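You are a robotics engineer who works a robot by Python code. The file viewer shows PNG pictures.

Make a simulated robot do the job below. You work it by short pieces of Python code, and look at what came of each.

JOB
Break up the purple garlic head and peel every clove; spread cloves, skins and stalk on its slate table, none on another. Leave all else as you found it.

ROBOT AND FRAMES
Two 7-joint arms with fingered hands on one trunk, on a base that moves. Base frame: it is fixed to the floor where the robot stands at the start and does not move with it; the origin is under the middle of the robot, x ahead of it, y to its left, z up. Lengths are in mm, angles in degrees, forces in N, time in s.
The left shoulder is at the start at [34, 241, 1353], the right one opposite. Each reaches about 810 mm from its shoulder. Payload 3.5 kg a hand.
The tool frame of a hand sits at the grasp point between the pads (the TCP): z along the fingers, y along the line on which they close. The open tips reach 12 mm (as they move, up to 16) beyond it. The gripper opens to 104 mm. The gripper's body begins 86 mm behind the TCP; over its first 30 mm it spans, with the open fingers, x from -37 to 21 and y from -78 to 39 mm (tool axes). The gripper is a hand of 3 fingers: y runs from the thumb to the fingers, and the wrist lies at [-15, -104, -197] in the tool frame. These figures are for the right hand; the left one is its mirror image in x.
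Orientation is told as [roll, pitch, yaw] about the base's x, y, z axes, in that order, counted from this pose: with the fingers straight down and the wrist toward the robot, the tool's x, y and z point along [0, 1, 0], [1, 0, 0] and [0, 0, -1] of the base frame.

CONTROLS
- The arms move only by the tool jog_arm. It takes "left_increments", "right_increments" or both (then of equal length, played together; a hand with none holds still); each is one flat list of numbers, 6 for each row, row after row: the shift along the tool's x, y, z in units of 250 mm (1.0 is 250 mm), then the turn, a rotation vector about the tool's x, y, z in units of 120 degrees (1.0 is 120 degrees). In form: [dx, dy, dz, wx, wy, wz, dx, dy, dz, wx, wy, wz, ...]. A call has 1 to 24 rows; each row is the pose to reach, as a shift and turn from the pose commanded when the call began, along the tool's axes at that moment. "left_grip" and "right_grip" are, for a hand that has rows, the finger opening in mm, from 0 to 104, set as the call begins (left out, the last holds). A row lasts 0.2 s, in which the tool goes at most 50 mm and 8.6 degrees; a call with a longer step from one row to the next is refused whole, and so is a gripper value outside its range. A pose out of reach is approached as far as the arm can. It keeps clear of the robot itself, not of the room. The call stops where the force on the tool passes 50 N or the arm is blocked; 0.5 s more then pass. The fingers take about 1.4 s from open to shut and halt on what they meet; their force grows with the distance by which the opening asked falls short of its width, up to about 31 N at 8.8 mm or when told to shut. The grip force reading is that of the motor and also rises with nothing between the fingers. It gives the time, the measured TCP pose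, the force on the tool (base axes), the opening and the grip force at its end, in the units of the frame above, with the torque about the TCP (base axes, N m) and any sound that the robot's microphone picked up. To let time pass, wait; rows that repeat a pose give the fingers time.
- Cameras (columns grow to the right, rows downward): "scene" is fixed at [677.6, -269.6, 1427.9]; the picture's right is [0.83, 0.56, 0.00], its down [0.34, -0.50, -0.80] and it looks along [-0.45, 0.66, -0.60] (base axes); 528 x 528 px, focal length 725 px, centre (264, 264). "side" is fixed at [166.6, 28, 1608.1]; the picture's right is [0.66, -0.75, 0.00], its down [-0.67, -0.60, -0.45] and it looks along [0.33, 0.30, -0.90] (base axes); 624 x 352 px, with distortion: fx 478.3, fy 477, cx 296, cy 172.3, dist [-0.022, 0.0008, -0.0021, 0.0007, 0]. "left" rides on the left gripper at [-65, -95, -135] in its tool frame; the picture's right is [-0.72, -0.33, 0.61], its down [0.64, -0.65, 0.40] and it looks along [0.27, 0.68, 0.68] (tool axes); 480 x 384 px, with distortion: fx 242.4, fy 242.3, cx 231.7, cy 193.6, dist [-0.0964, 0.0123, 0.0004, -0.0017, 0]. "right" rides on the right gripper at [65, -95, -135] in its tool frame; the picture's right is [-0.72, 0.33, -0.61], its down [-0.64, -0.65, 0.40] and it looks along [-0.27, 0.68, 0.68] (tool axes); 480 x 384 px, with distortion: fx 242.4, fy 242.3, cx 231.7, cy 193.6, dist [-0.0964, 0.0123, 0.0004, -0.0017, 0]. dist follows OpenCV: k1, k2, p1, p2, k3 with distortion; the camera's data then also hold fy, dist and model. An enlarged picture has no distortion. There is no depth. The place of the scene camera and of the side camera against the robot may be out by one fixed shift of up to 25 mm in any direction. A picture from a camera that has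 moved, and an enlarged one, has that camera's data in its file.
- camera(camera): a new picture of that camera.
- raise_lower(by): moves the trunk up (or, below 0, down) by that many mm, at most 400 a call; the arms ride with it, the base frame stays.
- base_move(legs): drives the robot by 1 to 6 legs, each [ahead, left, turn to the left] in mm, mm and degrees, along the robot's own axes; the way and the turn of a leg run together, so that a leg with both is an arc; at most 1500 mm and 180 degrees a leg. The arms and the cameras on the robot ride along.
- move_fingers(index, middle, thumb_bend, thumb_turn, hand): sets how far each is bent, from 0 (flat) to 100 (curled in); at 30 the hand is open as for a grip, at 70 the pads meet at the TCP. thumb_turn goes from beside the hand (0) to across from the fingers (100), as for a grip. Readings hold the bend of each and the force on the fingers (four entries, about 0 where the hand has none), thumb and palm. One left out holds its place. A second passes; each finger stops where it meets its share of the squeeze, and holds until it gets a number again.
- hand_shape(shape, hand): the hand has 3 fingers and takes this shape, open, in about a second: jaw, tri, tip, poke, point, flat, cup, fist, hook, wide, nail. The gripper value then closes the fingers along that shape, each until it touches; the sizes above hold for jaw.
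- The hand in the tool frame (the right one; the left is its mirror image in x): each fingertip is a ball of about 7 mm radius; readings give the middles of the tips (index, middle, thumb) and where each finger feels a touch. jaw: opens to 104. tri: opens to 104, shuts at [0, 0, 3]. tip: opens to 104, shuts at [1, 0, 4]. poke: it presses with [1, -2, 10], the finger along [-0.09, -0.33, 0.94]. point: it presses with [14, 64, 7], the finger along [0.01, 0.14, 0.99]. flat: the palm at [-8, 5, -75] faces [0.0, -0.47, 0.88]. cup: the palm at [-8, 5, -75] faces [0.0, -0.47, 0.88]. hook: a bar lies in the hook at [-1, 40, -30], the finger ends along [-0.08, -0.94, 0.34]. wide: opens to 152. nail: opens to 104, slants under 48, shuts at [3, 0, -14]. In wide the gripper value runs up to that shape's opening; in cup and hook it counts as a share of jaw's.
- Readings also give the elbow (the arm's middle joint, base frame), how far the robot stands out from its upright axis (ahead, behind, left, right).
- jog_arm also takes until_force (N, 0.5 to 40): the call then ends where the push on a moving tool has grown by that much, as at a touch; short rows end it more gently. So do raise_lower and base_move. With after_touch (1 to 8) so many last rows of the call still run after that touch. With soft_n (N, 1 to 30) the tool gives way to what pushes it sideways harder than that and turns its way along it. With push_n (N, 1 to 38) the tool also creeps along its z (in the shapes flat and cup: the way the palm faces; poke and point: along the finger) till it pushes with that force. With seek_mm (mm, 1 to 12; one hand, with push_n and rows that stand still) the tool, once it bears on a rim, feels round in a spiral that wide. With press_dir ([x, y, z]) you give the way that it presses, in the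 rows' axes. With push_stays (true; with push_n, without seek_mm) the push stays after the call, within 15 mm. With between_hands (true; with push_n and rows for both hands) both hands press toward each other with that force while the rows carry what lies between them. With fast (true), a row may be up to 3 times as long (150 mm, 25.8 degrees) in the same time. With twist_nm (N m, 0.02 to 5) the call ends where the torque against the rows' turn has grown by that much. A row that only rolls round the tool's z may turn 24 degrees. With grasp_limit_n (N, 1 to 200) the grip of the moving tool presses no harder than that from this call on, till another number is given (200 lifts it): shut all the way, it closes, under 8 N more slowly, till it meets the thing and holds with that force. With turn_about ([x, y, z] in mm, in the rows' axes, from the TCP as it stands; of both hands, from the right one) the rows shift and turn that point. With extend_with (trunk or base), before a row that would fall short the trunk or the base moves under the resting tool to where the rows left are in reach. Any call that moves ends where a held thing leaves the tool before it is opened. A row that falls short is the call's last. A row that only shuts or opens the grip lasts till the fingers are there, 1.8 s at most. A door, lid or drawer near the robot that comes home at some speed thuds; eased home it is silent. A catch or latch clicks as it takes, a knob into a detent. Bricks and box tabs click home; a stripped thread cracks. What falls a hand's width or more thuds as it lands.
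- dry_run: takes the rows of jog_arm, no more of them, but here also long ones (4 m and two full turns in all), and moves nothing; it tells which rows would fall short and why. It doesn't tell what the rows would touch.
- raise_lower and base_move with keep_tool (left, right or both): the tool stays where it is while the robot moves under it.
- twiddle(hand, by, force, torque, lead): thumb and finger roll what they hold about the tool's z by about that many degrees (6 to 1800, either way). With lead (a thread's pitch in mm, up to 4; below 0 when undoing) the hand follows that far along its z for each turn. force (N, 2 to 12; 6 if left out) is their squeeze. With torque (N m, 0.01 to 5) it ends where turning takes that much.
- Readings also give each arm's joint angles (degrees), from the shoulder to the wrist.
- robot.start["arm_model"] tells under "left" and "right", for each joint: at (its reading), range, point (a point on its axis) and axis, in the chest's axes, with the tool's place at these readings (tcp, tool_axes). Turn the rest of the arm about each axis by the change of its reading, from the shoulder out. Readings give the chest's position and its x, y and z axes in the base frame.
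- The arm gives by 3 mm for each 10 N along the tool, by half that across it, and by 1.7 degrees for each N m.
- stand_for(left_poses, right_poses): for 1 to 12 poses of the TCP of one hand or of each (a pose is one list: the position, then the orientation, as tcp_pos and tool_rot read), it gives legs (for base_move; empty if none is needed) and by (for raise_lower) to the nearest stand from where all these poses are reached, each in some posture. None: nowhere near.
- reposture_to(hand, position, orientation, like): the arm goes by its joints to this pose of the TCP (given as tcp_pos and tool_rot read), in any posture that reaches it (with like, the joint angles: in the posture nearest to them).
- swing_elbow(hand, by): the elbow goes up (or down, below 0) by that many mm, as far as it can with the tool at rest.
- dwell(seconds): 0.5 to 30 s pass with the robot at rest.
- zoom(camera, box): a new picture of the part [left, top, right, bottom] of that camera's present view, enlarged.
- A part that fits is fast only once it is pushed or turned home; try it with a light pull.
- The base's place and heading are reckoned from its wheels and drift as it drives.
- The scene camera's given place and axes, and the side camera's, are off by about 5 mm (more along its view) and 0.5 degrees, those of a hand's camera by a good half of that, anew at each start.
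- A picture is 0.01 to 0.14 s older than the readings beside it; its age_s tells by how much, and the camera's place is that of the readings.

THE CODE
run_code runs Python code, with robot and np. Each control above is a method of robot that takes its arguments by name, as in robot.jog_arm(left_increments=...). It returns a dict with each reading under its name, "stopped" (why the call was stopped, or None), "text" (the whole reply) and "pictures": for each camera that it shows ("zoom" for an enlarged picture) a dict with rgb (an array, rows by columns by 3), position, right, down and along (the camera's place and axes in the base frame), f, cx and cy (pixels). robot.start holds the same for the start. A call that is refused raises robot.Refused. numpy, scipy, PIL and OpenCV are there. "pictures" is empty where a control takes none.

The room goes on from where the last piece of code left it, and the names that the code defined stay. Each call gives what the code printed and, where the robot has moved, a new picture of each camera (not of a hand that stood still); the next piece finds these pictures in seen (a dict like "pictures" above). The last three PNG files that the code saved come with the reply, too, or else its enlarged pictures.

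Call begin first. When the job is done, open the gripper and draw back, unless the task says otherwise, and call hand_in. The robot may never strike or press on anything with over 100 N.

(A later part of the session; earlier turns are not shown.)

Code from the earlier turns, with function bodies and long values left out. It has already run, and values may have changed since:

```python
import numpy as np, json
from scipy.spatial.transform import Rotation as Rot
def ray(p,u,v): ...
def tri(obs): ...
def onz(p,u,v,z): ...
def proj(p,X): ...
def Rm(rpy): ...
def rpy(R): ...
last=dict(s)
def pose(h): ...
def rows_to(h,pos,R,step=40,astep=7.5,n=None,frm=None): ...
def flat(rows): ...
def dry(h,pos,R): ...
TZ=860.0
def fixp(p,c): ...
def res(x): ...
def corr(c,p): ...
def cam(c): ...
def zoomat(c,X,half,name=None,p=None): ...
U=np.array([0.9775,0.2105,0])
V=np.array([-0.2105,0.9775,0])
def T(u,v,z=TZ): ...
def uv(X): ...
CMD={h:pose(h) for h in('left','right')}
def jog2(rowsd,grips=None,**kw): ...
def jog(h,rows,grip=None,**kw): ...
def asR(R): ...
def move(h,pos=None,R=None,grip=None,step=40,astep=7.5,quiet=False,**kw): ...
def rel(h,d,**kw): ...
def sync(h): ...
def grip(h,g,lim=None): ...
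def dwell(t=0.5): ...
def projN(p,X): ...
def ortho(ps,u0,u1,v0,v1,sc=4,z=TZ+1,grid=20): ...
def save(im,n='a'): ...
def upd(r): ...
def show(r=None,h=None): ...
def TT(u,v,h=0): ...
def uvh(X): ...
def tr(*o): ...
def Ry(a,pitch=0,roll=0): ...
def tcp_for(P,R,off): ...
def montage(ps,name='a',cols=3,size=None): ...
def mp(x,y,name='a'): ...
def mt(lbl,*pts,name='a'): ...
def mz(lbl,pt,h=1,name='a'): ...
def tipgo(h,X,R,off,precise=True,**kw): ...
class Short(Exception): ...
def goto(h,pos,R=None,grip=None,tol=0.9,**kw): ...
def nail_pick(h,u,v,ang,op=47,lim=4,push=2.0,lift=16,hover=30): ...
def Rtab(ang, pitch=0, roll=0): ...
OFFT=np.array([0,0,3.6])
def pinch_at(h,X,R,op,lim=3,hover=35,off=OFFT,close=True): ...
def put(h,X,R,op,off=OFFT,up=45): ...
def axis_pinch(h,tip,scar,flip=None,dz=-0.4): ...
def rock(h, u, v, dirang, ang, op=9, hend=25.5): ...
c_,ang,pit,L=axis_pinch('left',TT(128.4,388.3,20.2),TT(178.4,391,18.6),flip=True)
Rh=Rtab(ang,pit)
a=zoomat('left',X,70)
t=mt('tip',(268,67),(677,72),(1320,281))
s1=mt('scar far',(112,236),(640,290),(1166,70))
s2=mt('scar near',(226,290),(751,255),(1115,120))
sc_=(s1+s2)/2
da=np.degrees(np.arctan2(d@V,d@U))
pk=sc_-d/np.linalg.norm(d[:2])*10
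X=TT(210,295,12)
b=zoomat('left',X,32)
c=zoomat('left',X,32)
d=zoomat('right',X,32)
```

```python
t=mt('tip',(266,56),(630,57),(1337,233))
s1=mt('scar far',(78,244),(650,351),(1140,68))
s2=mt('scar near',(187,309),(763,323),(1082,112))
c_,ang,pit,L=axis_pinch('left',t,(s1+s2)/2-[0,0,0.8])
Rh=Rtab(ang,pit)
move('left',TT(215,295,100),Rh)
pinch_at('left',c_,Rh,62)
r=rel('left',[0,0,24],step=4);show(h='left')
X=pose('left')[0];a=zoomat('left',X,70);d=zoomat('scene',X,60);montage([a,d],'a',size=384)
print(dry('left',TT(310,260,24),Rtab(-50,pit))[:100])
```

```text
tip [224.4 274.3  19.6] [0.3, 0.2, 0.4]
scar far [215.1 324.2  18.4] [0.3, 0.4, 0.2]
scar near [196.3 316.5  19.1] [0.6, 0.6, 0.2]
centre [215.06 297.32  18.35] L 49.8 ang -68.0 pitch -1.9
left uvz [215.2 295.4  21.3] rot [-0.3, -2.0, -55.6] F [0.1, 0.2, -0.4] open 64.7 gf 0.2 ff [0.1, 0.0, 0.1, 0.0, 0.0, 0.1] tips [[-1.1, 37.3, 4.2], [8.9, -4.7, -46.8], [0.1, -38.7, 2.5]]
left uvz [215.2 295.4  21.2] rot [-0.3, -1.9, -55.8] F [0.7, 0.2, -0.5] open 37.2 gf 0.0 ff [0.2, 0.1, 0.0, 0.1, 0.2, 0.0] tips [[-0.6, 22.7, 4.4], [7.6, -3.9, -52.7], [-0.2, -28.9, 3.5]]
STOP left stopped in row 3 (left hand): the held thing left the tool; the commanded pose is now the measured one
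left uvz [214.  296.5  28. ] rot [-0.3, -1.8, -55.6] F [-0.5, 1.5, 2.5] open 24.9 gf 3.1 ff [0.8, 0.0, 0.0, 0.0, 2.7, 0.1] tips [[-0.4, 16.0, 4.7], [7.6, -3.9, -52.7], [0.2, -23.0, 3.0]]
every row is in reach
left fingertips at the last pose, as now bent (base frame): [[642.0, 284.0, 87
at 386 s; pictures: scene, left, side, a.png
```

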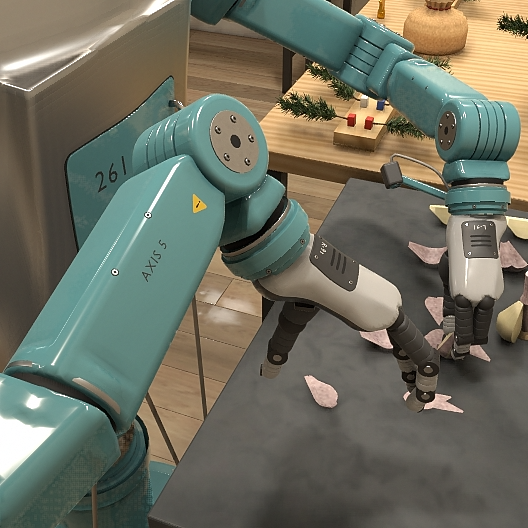

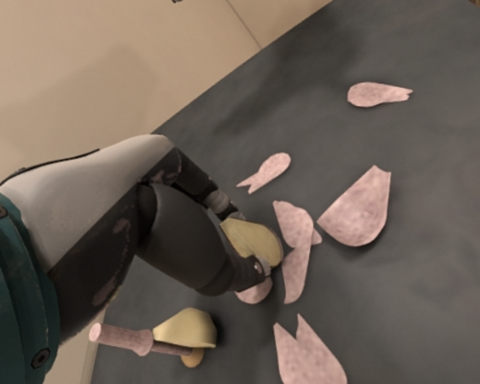

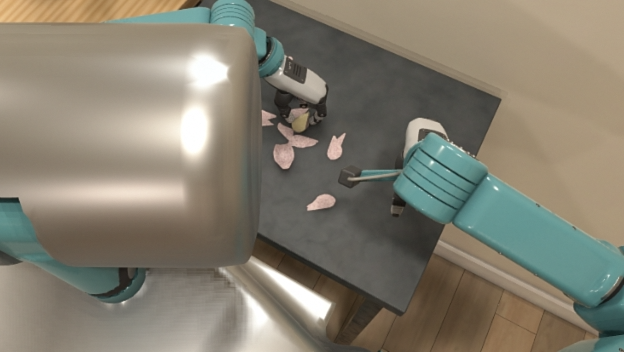

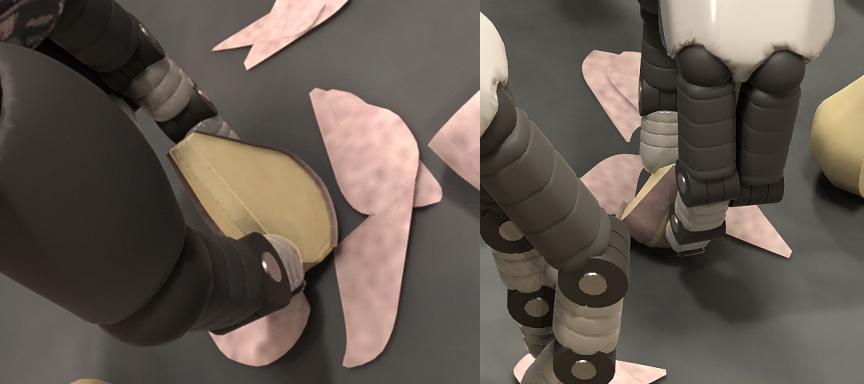

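```python
grip('left',66);dwell()
rel('left',[0,0,70],step=10)
p0=CMD['left'][0].copy()
for d in [(0,0,0),(0.5,0,0),(1,0,0),(1,0,0),(1.5,0,0),(2,0,0),(2,0,0),(0,0,0),(0,0,0),(0,0.3,0),(0,0.6,0),(0,0,-3),(0,0,-6),(0,0,-6),(0,0,0)]:
    move('left',p0+d);e=pose('left')[0]-p0-d;dwell();print(d,e.round(1),(pose('left')[0]-p0-d).round(1))
```

```text
(0, 0, 0) [ 1.   0.1 -0.6] [ 1.   0.1 -0.8]
(0.5, 0, 0) [-0.7 -0.4 -0.7] [-0.5 -0.5 -0.6]
(1, 0, 0) [ 0.7 -1.2 -1. ] [ 0.8 -1.2 -1. ]
(1, 0, 0) [ 0.7 -1.1 -1. ] [ 0.7 -1.1 -1. ]
(1.5, 0, 0) [-0.2  0.  -2. ] [ 0.  -0.1 -1.8]
(2, 0, 0) [-0.5 -0.1 -1.8] [-0.6 -0.1 -1.8]
(2, 0, 0) [-0.6 -0.1 -1.9] [-0.5 -0.1 -1.8]
(0, 0, 0) [ 0.6 -0.2 -0.7] [ 0.5 -0.1 -0.8]
(0, 0, 0) [ 0.5 -0.1 -0.8] [ 0.5 -0.1 -0.8]
(0, 0.3, 0) [-1.  -0.1 -0.8] [-1.1 -0.1 -0.9]
(0, 0.6, 0) [-1.1 -0.4 -0.9] [-1.  -0.4 -0.9]
(0, 0, -3) [1.4 1.8 0.2] [1.3 1.7 0. ]
(0, 0, -6) [ 1.2 -0.4 -1. ] [ 1.1 -0.5 -1. ]
(0, 0, -6) [ 1.1 -0.4 -1. ] [ 1.1 -0.4 -1. ]
(0, 0, 0) [-0.7 -0.3 -2.4] [-0.7 -0.1 -2.3]
at 404 s; pictures: scene, left, side
```

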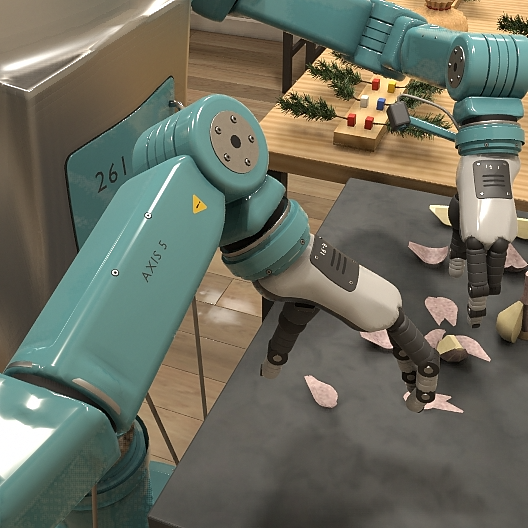

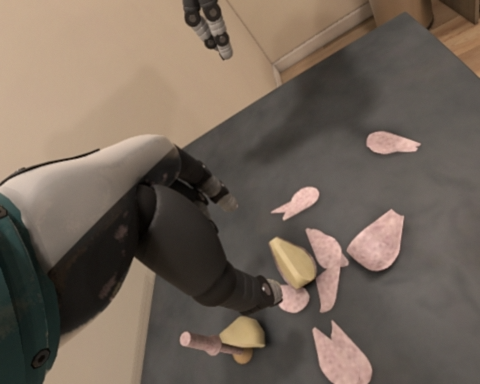

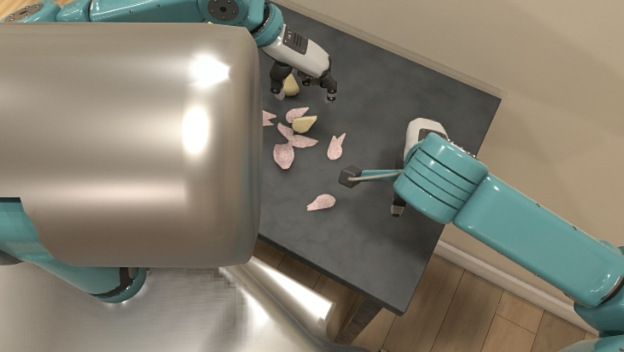

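```python
NS={'left':4,'right':0}
def sync(h): CMD[h]=pose(h);NS[h]=1
def jog2(rowsd,grips=None,**kw):
    a={h+'_increments':flat(r) for h,r in rowsd.items()}
    for h,g in (grips or {}).items():
        if g is not None: a[h+'_grip']=float(g)
    r=upd(robot.jog_arm(**a,**kw))
    for h,rows in rowsd.items():
        if r['stopped'] or any(k in kw for k in('push_n','soft_n','seek_mm','turn_about','after_touch')): sync(h)
        else:
            p,R=CMD[h];x=np.array(rows[-1])
            p=p+R@x[:3]*250;R=R@Rot.from_rotvec(x[3:]*120,degrees=True).as_matrix()
            pm,Rme=pose(h);free=np.linalg.norm(last[h+'_wrist_force'])<2
            if free and np.linalg.norm(p-pm)>6: print('resync',h,p,pm);sync(h);continue
            if free and np.abs(x).max()>1e-4:
                NS[h]+=1;k=max(1/NS[h],0.12);p=p+k*(pm-p)
                R=R@Rot.from_rotvec(k*Rot.from_matrix(R.T@Rme).as_rotvec()).as_matrix()
            CMD[h]=(p,R)
    return r
def goto(h,pos,R=None,grip=None,tol=None,**kw):
    r=move(h,pos,R,grip,**kw)
    e=np.linalg.norm(pose(h)[0]-np.array(pos))
    if e>3.5 and not r['stopped']: r=move(h,pos,R);e=np.linalg.norm(pose(h)[0]-np.array(pos))
    if r['stopped'] or e>4: show(h=h);raise Short(f'{h} off by {e:.1f} {r["stopped"]}')
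    return r
X=TT(215,295,15)
move('left',TT(270,360,150),Ry(0,15),grip=62);b=zoomat('left',X,32)
move('left',TT(260,330,130),Ry(-20));e=zoomat('left',X,32)
move('left',TT(215,300,105),Ry(-50));c=zoomat('left',X,32)
d=zoomat('right',X,32)
montage([b,e,c,d],'a',cols=4)
```

```text
at 409 s; pictures: scene, left, side, a.png
```

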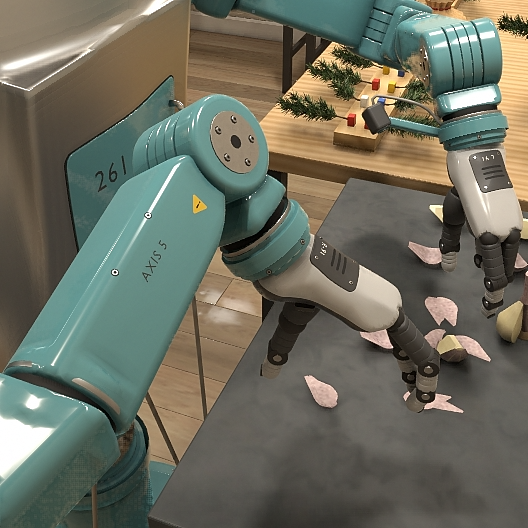

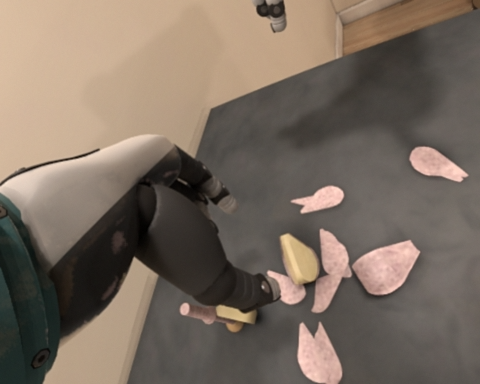

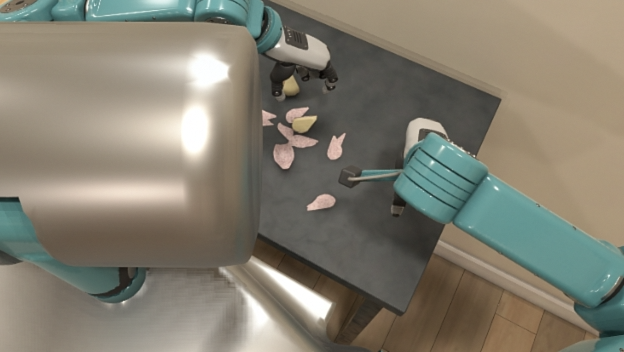

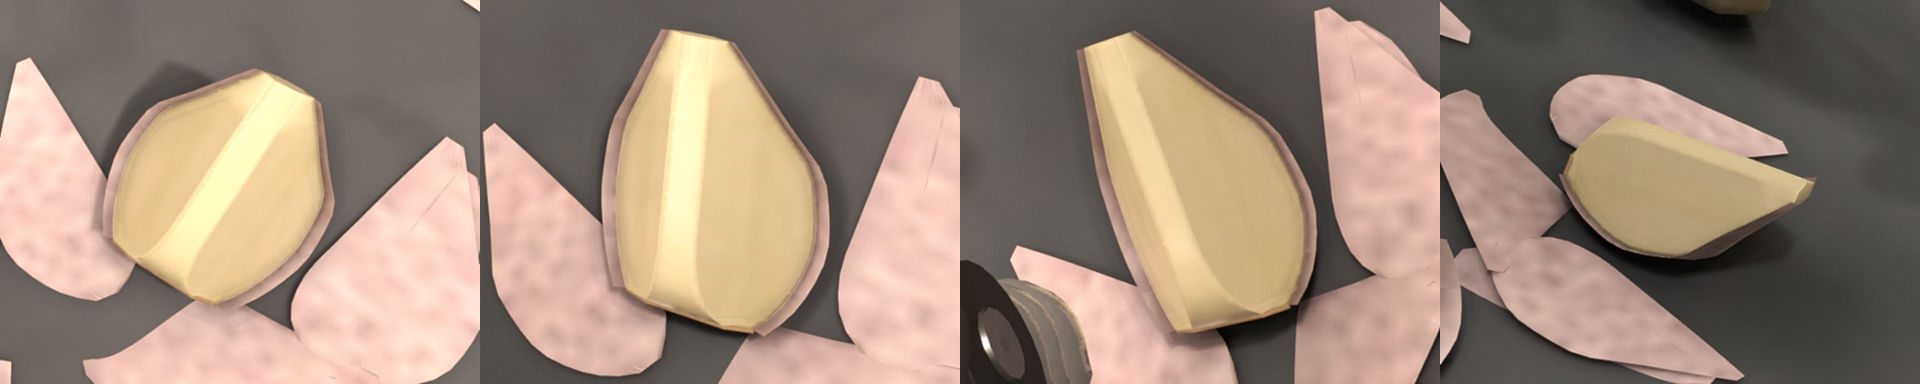

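```python
t=mt('tip',(289,88),(700,36),(1108,41),(1806,187))
mt('shell tip L',(254,69),(661,30),(1077,51),(1816,178));mt('shell tip R',(321,102),(735,42),(1136,31))
s1=mt('scar far',(113,239),(626,290),(1178,333))
s2=mt('scar near',(219,303),(754,333),(1292,305),(1566,163))
mt('scar top near',(190,292),(703,322),(1256,317),(1574,151));mt('scar top far',(140,262),(650,304),(1190,331))
```

```text
tip [222.3 276.5  38.9] [0.3, 0.3, 0.7, 0.7]
shell tip L [227.9 278.5  37.8] [0.2, 0.4, 0.5, 0.0]
shell tip R [218.  274.3  36.9] [0.1, 0.3, 0.4]
scar far [217.6 318.4   9. ] [0.2, 0.5, 0.4]
scar near [198.4 311.1  12.9] [1.1, 0.8, 1.1, 0.8]
scar top near [203.5 314.1  12.5] [1.0, 1.8, 0.7, 0.5]
scar top far [211.9 317.5  16.2] [0.9, 0.6, 0.4]
at 409 s; pictures: none, as the robot has not moved
```

```python
R_=Rtab(20.5)
move('left',tcp_for(TT(217,291,75),R_,OFFT),R_,grip=9,grasp_limit_n=10);dwell(1.0)
goto('left',tcp_for(TT(217,291,42),R_,OFFT),R_,step=10)
r=move('left',tcp_for(TT(219,286,25),R_,OFFT),R_,step=1.5,until_force=3);show(h='left')
rel('left',[0,0,10],step=2);rel('left',[0,0,40],step=10)
X=TT(215,292,15)
move('left',TT(270,360,150),Ry(0,15),grip=62);b=zoomat('left',X,32)
move('left',TT(260,330,130),Ry(-20));e=zoomat('left',X,32)
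move('left',TT(215,300,105),Ry(-50));c=zoomat('left',X,32)
d=zoomat('right',X,32)
montage([b,e,c,d],'a',cols=4)
```

```text
left uvz [217.7 286.1  26.9] rot [-0.1, -0.4, 32.6] F [0.0, 0.4, 2.1] open 11.0 gf 0.1 ff [1.3, 0.1, 0.0, 0.1, 1.7, 0.0] tips [[-1.1, 12.1, 4.2], [9.3, -3.8, -47.0], [0.3, -12.7, 2.7]]
at 423 s; pictures: scene, side, a.png
```

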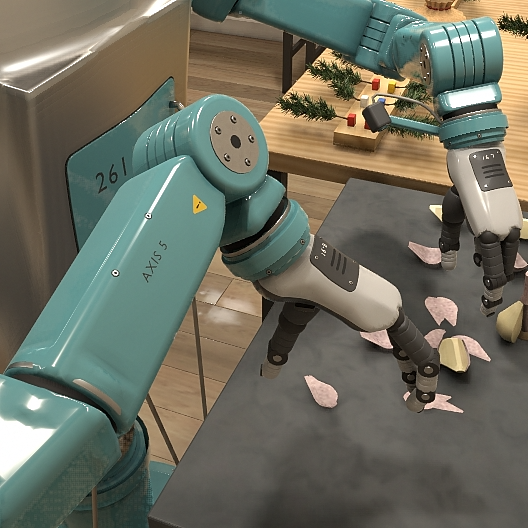

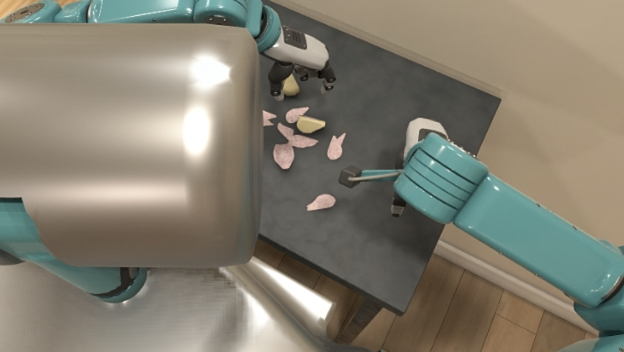

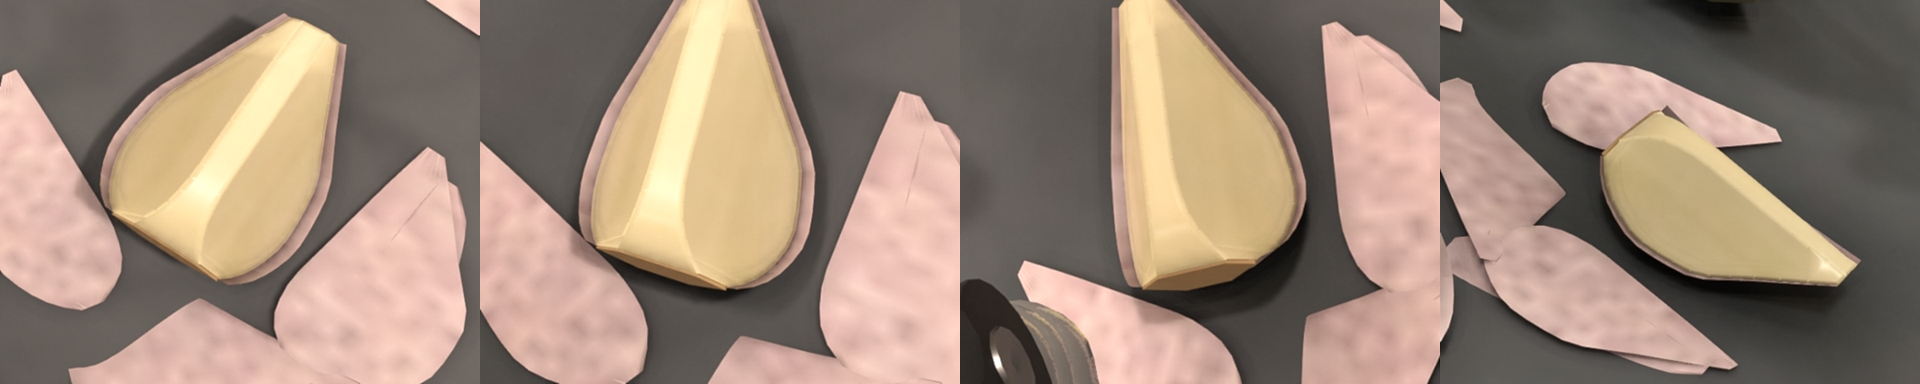

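```python
t=mt('tip',(315,28),(1849,272))
s1=mt('scar far',(110,211),(596,247),(1143,289),(1660,111))
s2=mt('scar near',(218,280),(727,289),(1256,263),(1602,155))
c_,ang,pit,L=axis_pinch('left',t,(s1+s2)/2-[0,0,0.8],dz=0.2)
Rh=Rtab(ang,pit)
move('left',c_+[0,0,70],Rh)
pinch_at('left',c_,Rh,62,close=False)
X=c_;a=zoomat('left',X,50);d=zoomat('scene',X,50);e=zoomat('side',X,29);montage([a,d,e],'a',size=384)
```

```text
tip [229.5 261.6  20.4] [0.0, 0.0]
scar far [222.1 311.4  18.2] [0.8, 0.9, 1.9, 0.4]
scar near [202.9 304.6  18.5] [0.6, 1.0, 1.7, 0.3]
centre [221.03 284.8   19.19] L 49.5 ang -69.9 pitch -3.4
left uvz [220.9 284.7  23.3] rot [0.0, -3.5, -57.6] F [0.1, -0.1, -0.4] open 61.9 gf 0.1 ff [0.0, 0.1, 0.0, 0.1, 0.0, 0.1] tips [[0.5, 37.7, 3.7], [9.7, -3.6, -47.6], [0.1, -38.1, 3.5]]
at 427 s; pictures: scene, left, side, a.png
```

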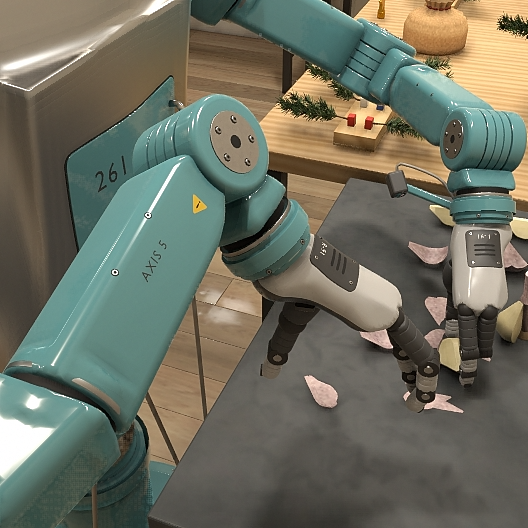

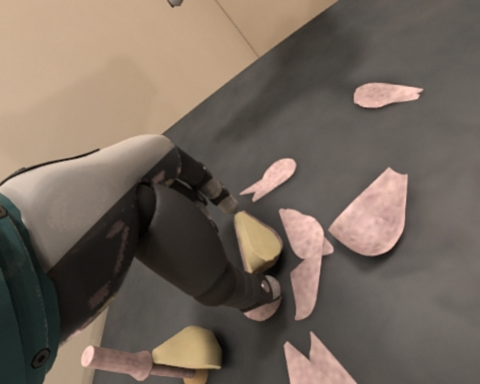

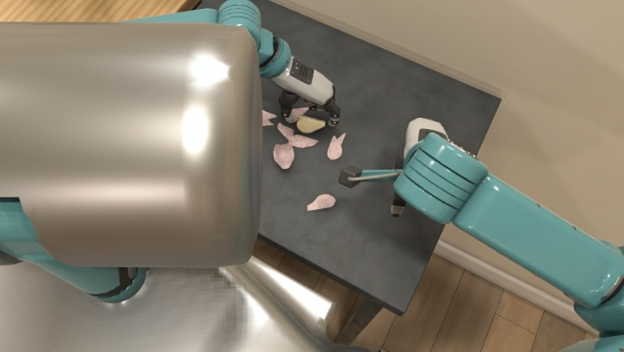

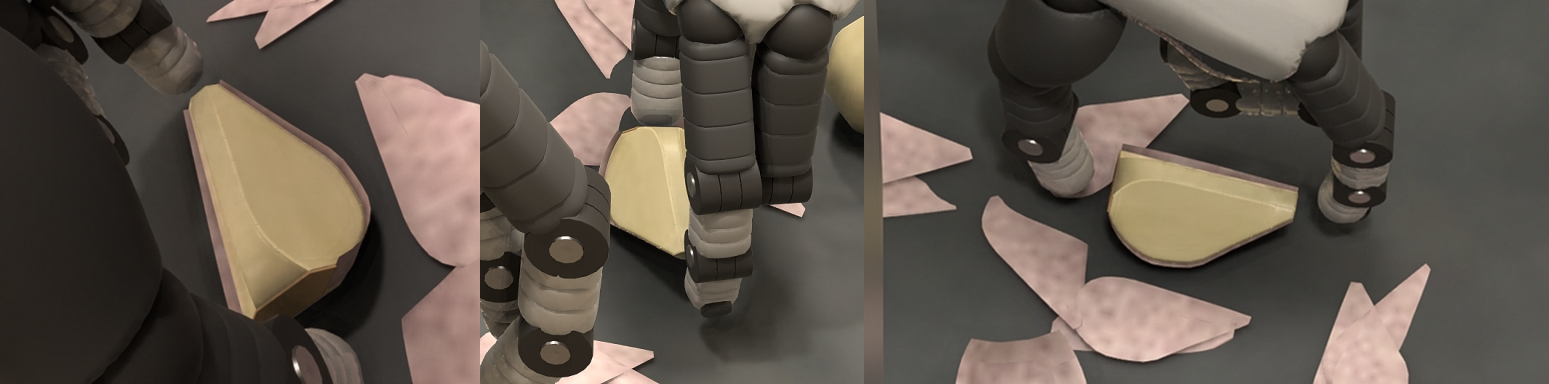

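```python
grip('left',0,3);dwell(0.7);show(h='left')
if last['left_opening']>43:
    r=rel('left',[0,0,24],step=4);show(h='left')
X=c_+[0,0,12];a=zoomat('left',X,55);d=zoomat('right',X,36);e=zoomat('side',X,29);montage([a,d,e],'a',size=384)
```

```text
left uvz [221.1 284.7  23.6] rot [0.1, -3.5, -57.6] F [0.0, 0.2, -0.3] open 46.0 gf 2.8 ff [2.6, 0.0, 0.1, 0.1, 2.7, 0.0] tips [[-0.7, 31.4, 4.5], [9.0, -2.9, -53.1], [0.8, -31.0, 2.8]]
left uvz [221.2 283.8  46.8] rot [0.1, -3.5, -57.6] F [-0.5, -0.2, 0.5] open 46.1 gf 2.8 ff [2.5, 0.1, 0.0, 0.1, 2.5, 0.0] tips [[-0.7, 31.4, 4.5], [9.0, -2.9, -53.1], [0.8, -31.0, 2.8]]
at 431 s; pictures: scene, left, side, a.png
```

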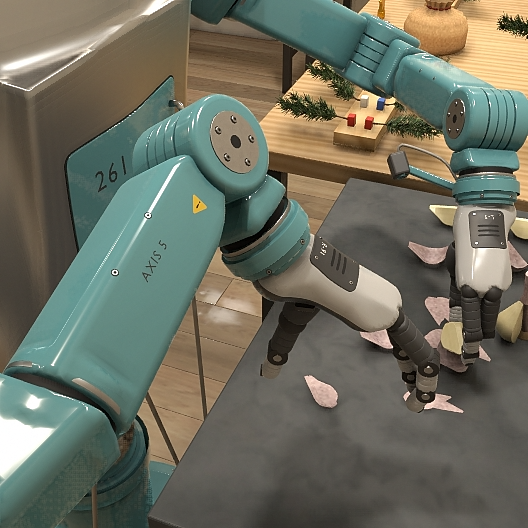

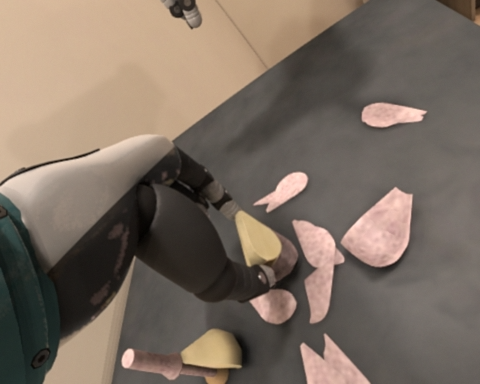

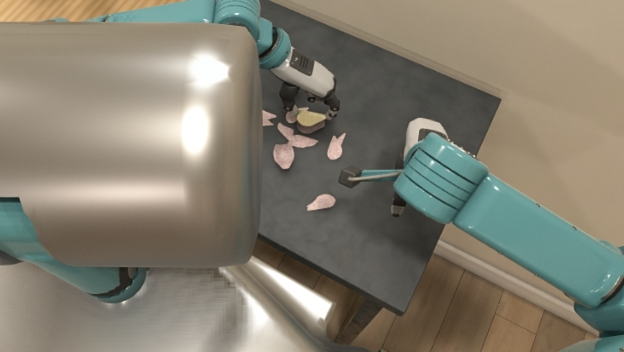

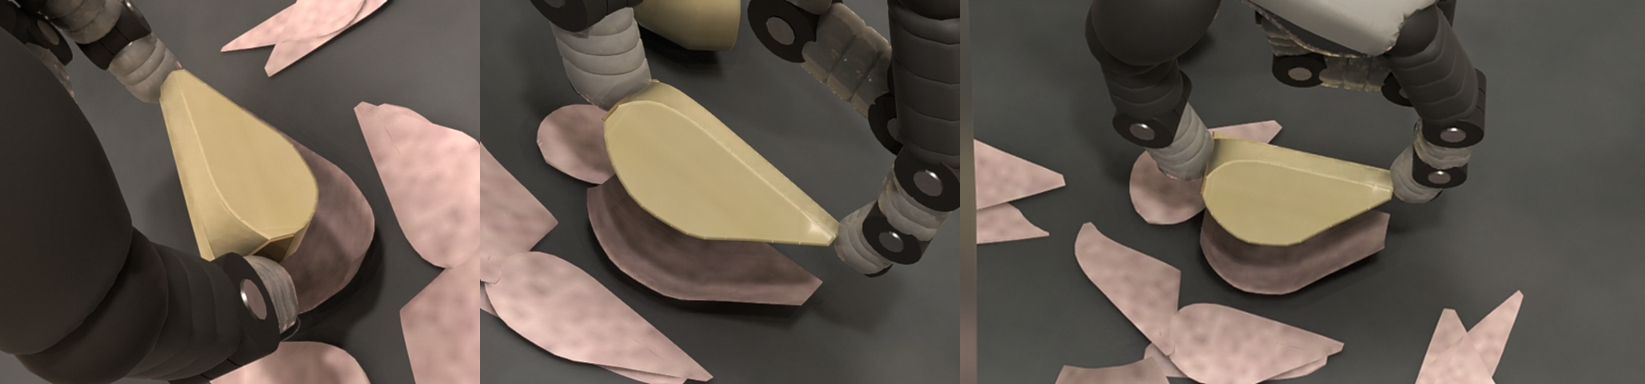

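```python
rel('left',[0,0,-22.5],step=4)
r=move('left',tcp_for(TT(300,268,20),Rh,OFFT),Rh,step=6);show(h='left')
rel('left',[0,0,26],step=4)
Rn=Rtab(-35,pit)
print(dry('left',TT(355,205,23),Rn)[:60])
put('left',TT(355,205,19),Rn,62)
a=zoomat('side',TT(290,270,10),60);b=zoomat('left',TT(310,250,10),90);montage([a,b],'a',size=420)
```

```text
** 434.7 heard: snap
STOP left stopped in row 8 (left hand): the held thing left the tool; the commanded pose is now the measured one
left uvz [253.5 276.9  22.6] rot [0.1, -3.5, -57.6] F [-0.7, -1.0, -0.7] open 30.1 gf 0.1 ff [0.0, 0.0, 0.0, 0.0, 0.1, 0.1] tips [[0.0, 20.7, 3.9], [10.1, -3.4, -48.2], [-0.3, -23.5, 3.1]]
every row is in reach
left fingertips at the last pose, as n
at 444 s; pictures: scene, left, side, a.png
```

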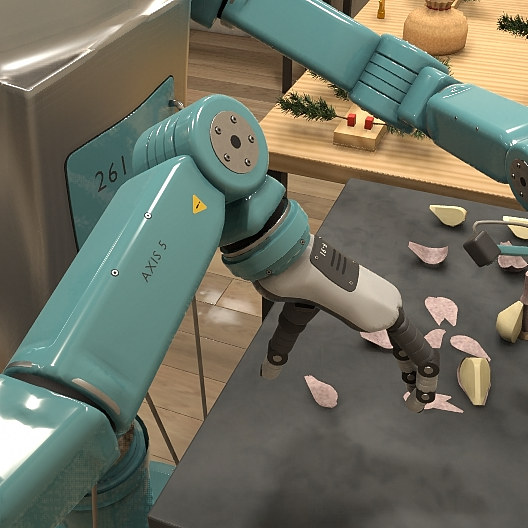

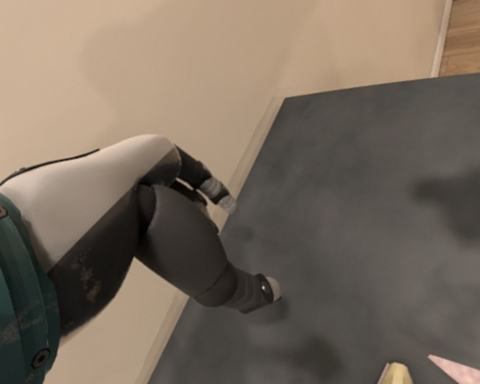

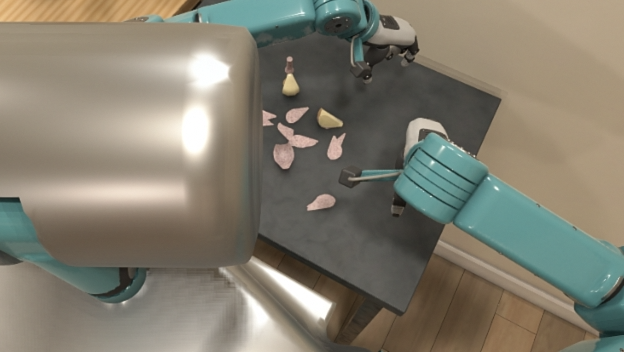

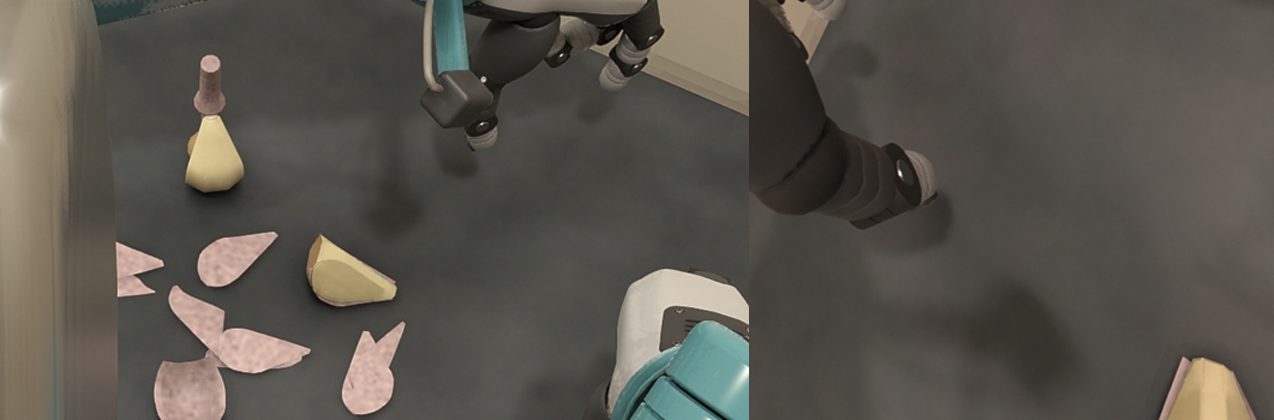

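```python
X=TT(243,265,15)
rel('left',[0,0,60])
move('left',TT(305,330,150),Ry(0,15),grip=62);b=zoomat('left',X,34)
move('left',TT(245,275,110),Ry(-50));c=zoomat('left',X,32)
d=zoomat('right',X,32);e=zoomat('scene',X,44)
montage([b,c,d,e],'a',cols=4,size=384)
```

```text
at 449 s; pictures: scene, left, side, a.png
```

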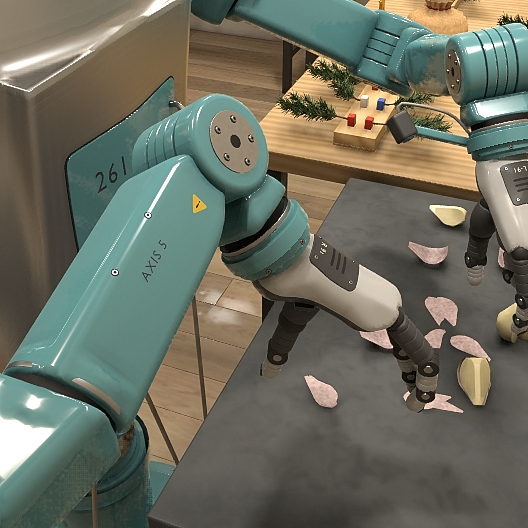

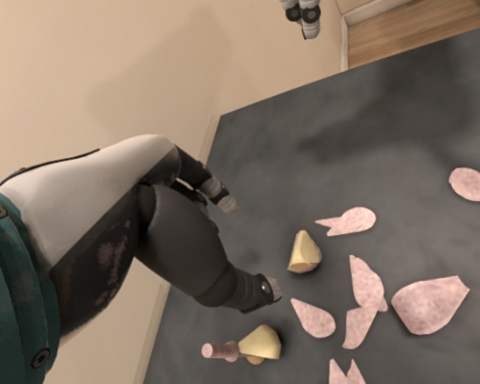

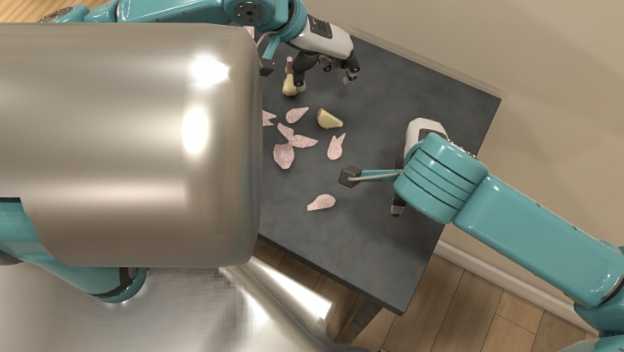

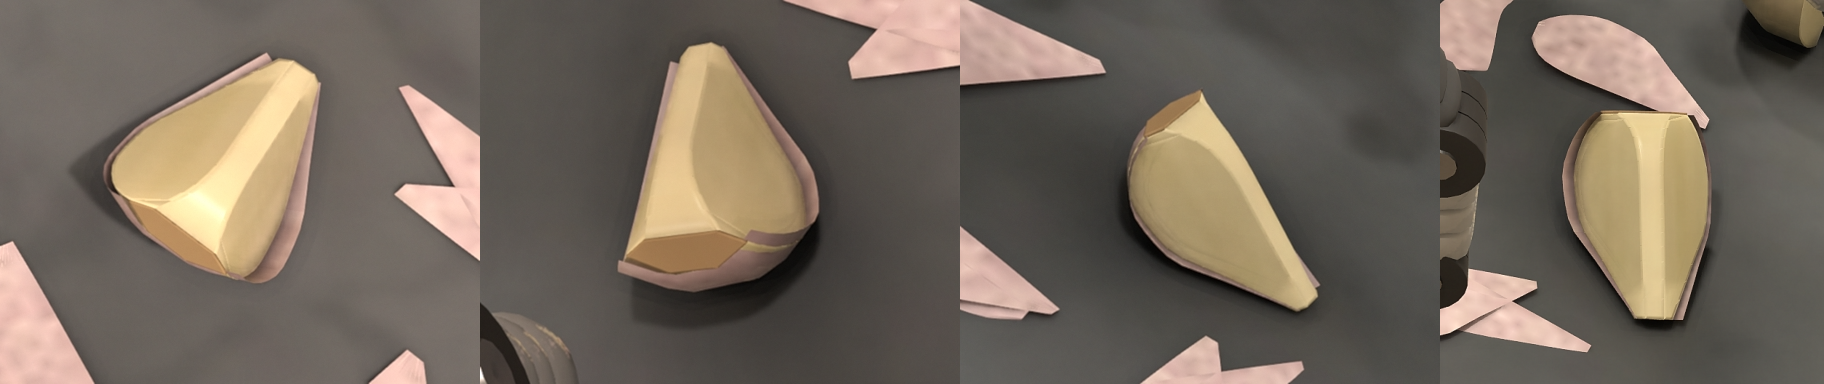

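```python
t=mt('tip',(300,66),(700,44),(1308,303),(1653,319))
s1=mt('scar far',(125,201),(626,260),(1200,91),(1687,114))
s2=mt('scar near',(226,273),(746,241),(1145,135),(1602,112))
sc_=(s1+s2)/2;d=sc_-t;da=np.degrees(np.arctan2(d@V,d@U));print(da,uvh(sc_))
pk=sc_-d/np.linalg.norm(d[:2])*10;print(uvh(pk))
move('left',TT(245,270,115),Rtab(da-90))
rock('left',*uv(pk),da,da-90)
X=sc_-d/np.linalg.norm(d[:2])*14;X[2]=TZ+15
rel('left',[0,0,60],grip=62)
move('left',TT(305,330,150),Ry(0,15));b=zoomat('left',X,34)
move('left',TT(245,275,110),Ry(-50));c=zoomat('left',X,34)
d=zoomat('right',X,32);e=zoomat('scene',X,44)
montage([b,c,d,e],'a',cols=4,size=384)
```

```text
tip [253.7 236.7   3.2] [0.5, 0.8, 0.5, 0.2]
scar far [250.6 281.5  28.6] [0.4, 0.5, 0.2, 0.1]
scar near [231.1 275.9  27.5] [0.3, 0.6, 0.4, 0.4]
106.95200165649138 [240.86 278.74  28.03]
[243.78 269.17  22.39]
left uvz [241.8 273.8  28.7] rot [-0.1, 0.0, 28.9] F [-0.3, -0.6, 1.2] open 8.6 gf 0.0 ff [0.5, 0.1, 0.0, 0.0, 0.7, 0.1] tips [[-0.9, 11.9, 4.5], [8.4, -4.4, -46.8], [-0.1, -13.0, 2.5]]
at 462 s; pictures: scene, side, a.png
```

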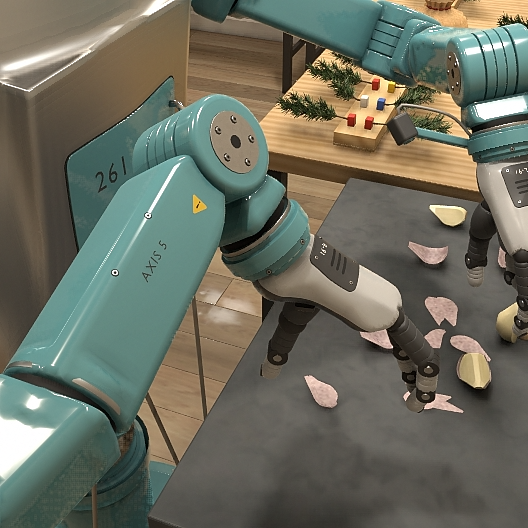

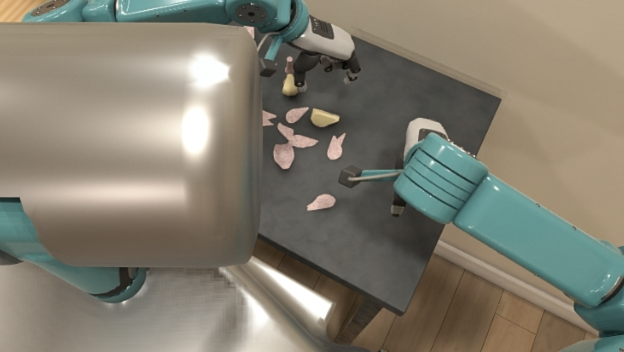

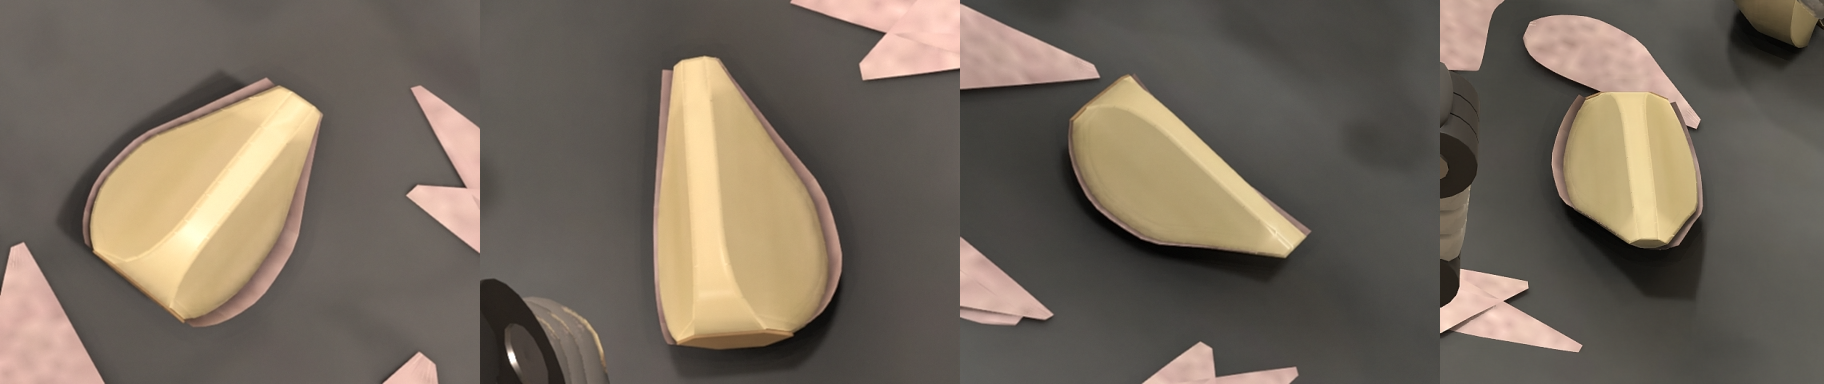

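```python
t=mt('tip',(301,98),(697,57),(1295,248),(1648,243))
s1=mt('scar far',(94,251),(676,342),(1130,74))
s2=mt('scar near',(186,322),(793,333),(1071,122))
c_,ang,pit,L=axis_pinch('left',t,(s1+s2)/2-[0,0,0.8],dz=0)
Rh=Rtab(ang,pit)
move('left',c_+[0,0,90],Rh)
pinch_at('left',c_,Rh,62)
def ok(r):
    if r['stopped']: raise Short(r['stopped'])
    return r
def put(h,X,R,op,off=OFFT,up=45):
    P_=tcp_for(X,R,off);cur=CMD[h][0]
    ok(move(h,[P_[0],P_[1],cur[2]],R,step=12,astep=4))
    ok(move(h,P_,R,step=4))
    grip(h,op);dwell(0.5)
    rel(h,[0,0,up],step=10)
if last['left_opening']>43:
    ok(rel('left',[0,0,26],step=4));show(h='left')
    put('left',TT(345,235,(c_[2]-TZ)-0.3),Rtab(-35,pit),62)
a=zoomat('side',TT(290,270,10),60);b=zoomat('left',TT(310,250,10),90);montage([a,b],'a',size=420)
```

```text
tip [249.9 243.3  20.9] [0.8, 1.6, 0.8, 0.7]
scar far [246.8 294.2  21.4] [0.6, 0.9, 0.5]
scar near [227.6 289.   18.5] [0.6, 0.9, 0.4]
centre [243.52 267.47  20.02] L 50.0 ang -75.3 pitch -2.0
left uvz [244.  267.4  23.2] rot [-0.1, -1.9, -63.2] F [-0.5, 0.0, 0.3] open 60.6 gf 0.1 ff [0.0, 0.1, 0.1, 0.1, 0.0, 0.1] tips [[0.2, 38.4, 4.1], [8.4, -4.4, -46.8], [-0.3, -39.3, 3.5]]
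left uvz [244.  267.5  23.4] rot [-0.1, -1.9, -63.2] F [-0.1, -0.2, 0.1] open 45.7 gf 2.9 ff [2.8, 0.0, 0.0, 0.1, 2.8, 0.1] tips [[-0.1, 28.7, 3.2], [9.2, -3.8, -53.1], [-0.2, -32.2, 3.3]]
left uvz [244.6 268.5  48.6] rot [-0.1, -1.9, -63.2] F [0.4, 0.9, 0.6] open 45.7 gf 3.3 ff [3.0, 0.0, 0.0, 0.0, 2.8, 0.0] tips [[-0.1, 28.7, 3.2], [9.2, -3.8, -53.1], [-0.8, -30.9, 2.7]]
at 478 s; pictures: scene, left, side, a.png
```

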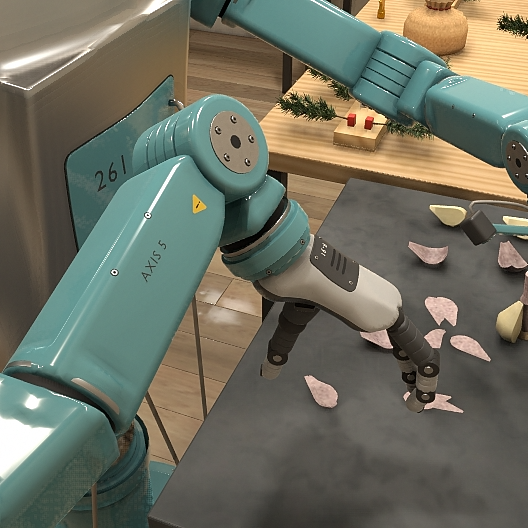

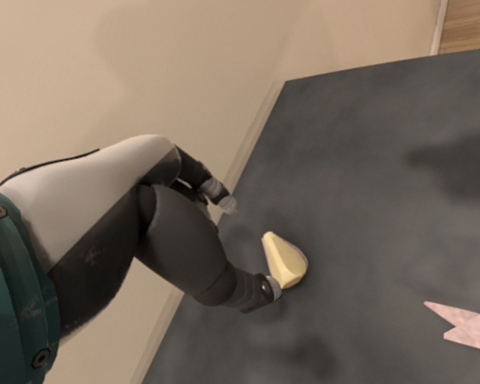

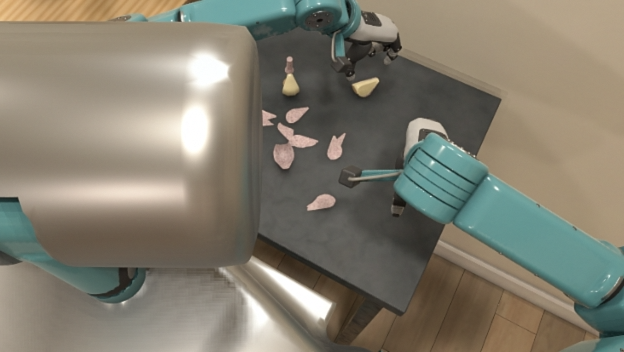

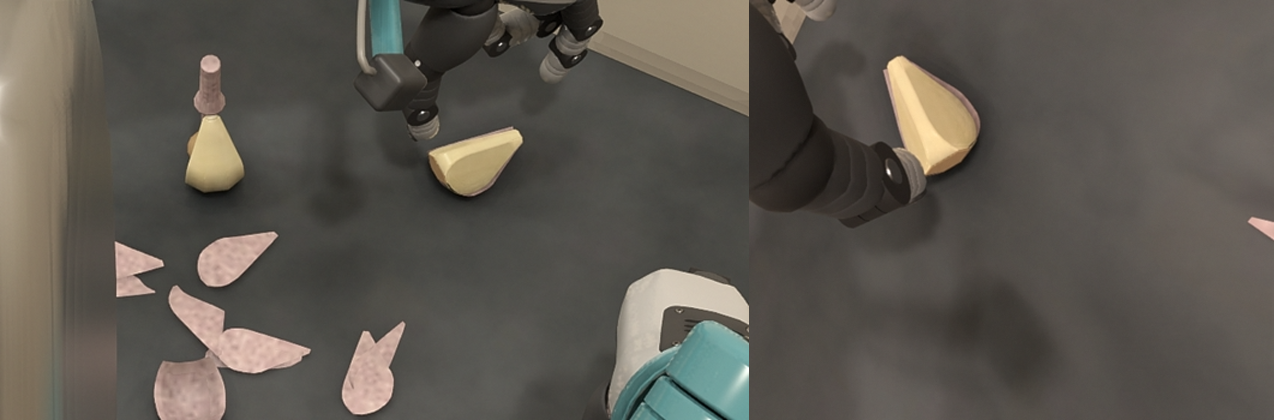

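```python
X=TT(345,235,14)
c=zoomat('left',X,32)
move('left',TT(375,290,130),Ry(-15,10));b=zoomat('left',X,32)
d=zoomat('right',X,32);e=zoomat('side',X,29)
montage([b,c,d,e],'a',cols=2,size=384)
```

```text
at 480 s; pictures: scene, left, side, a.png
```

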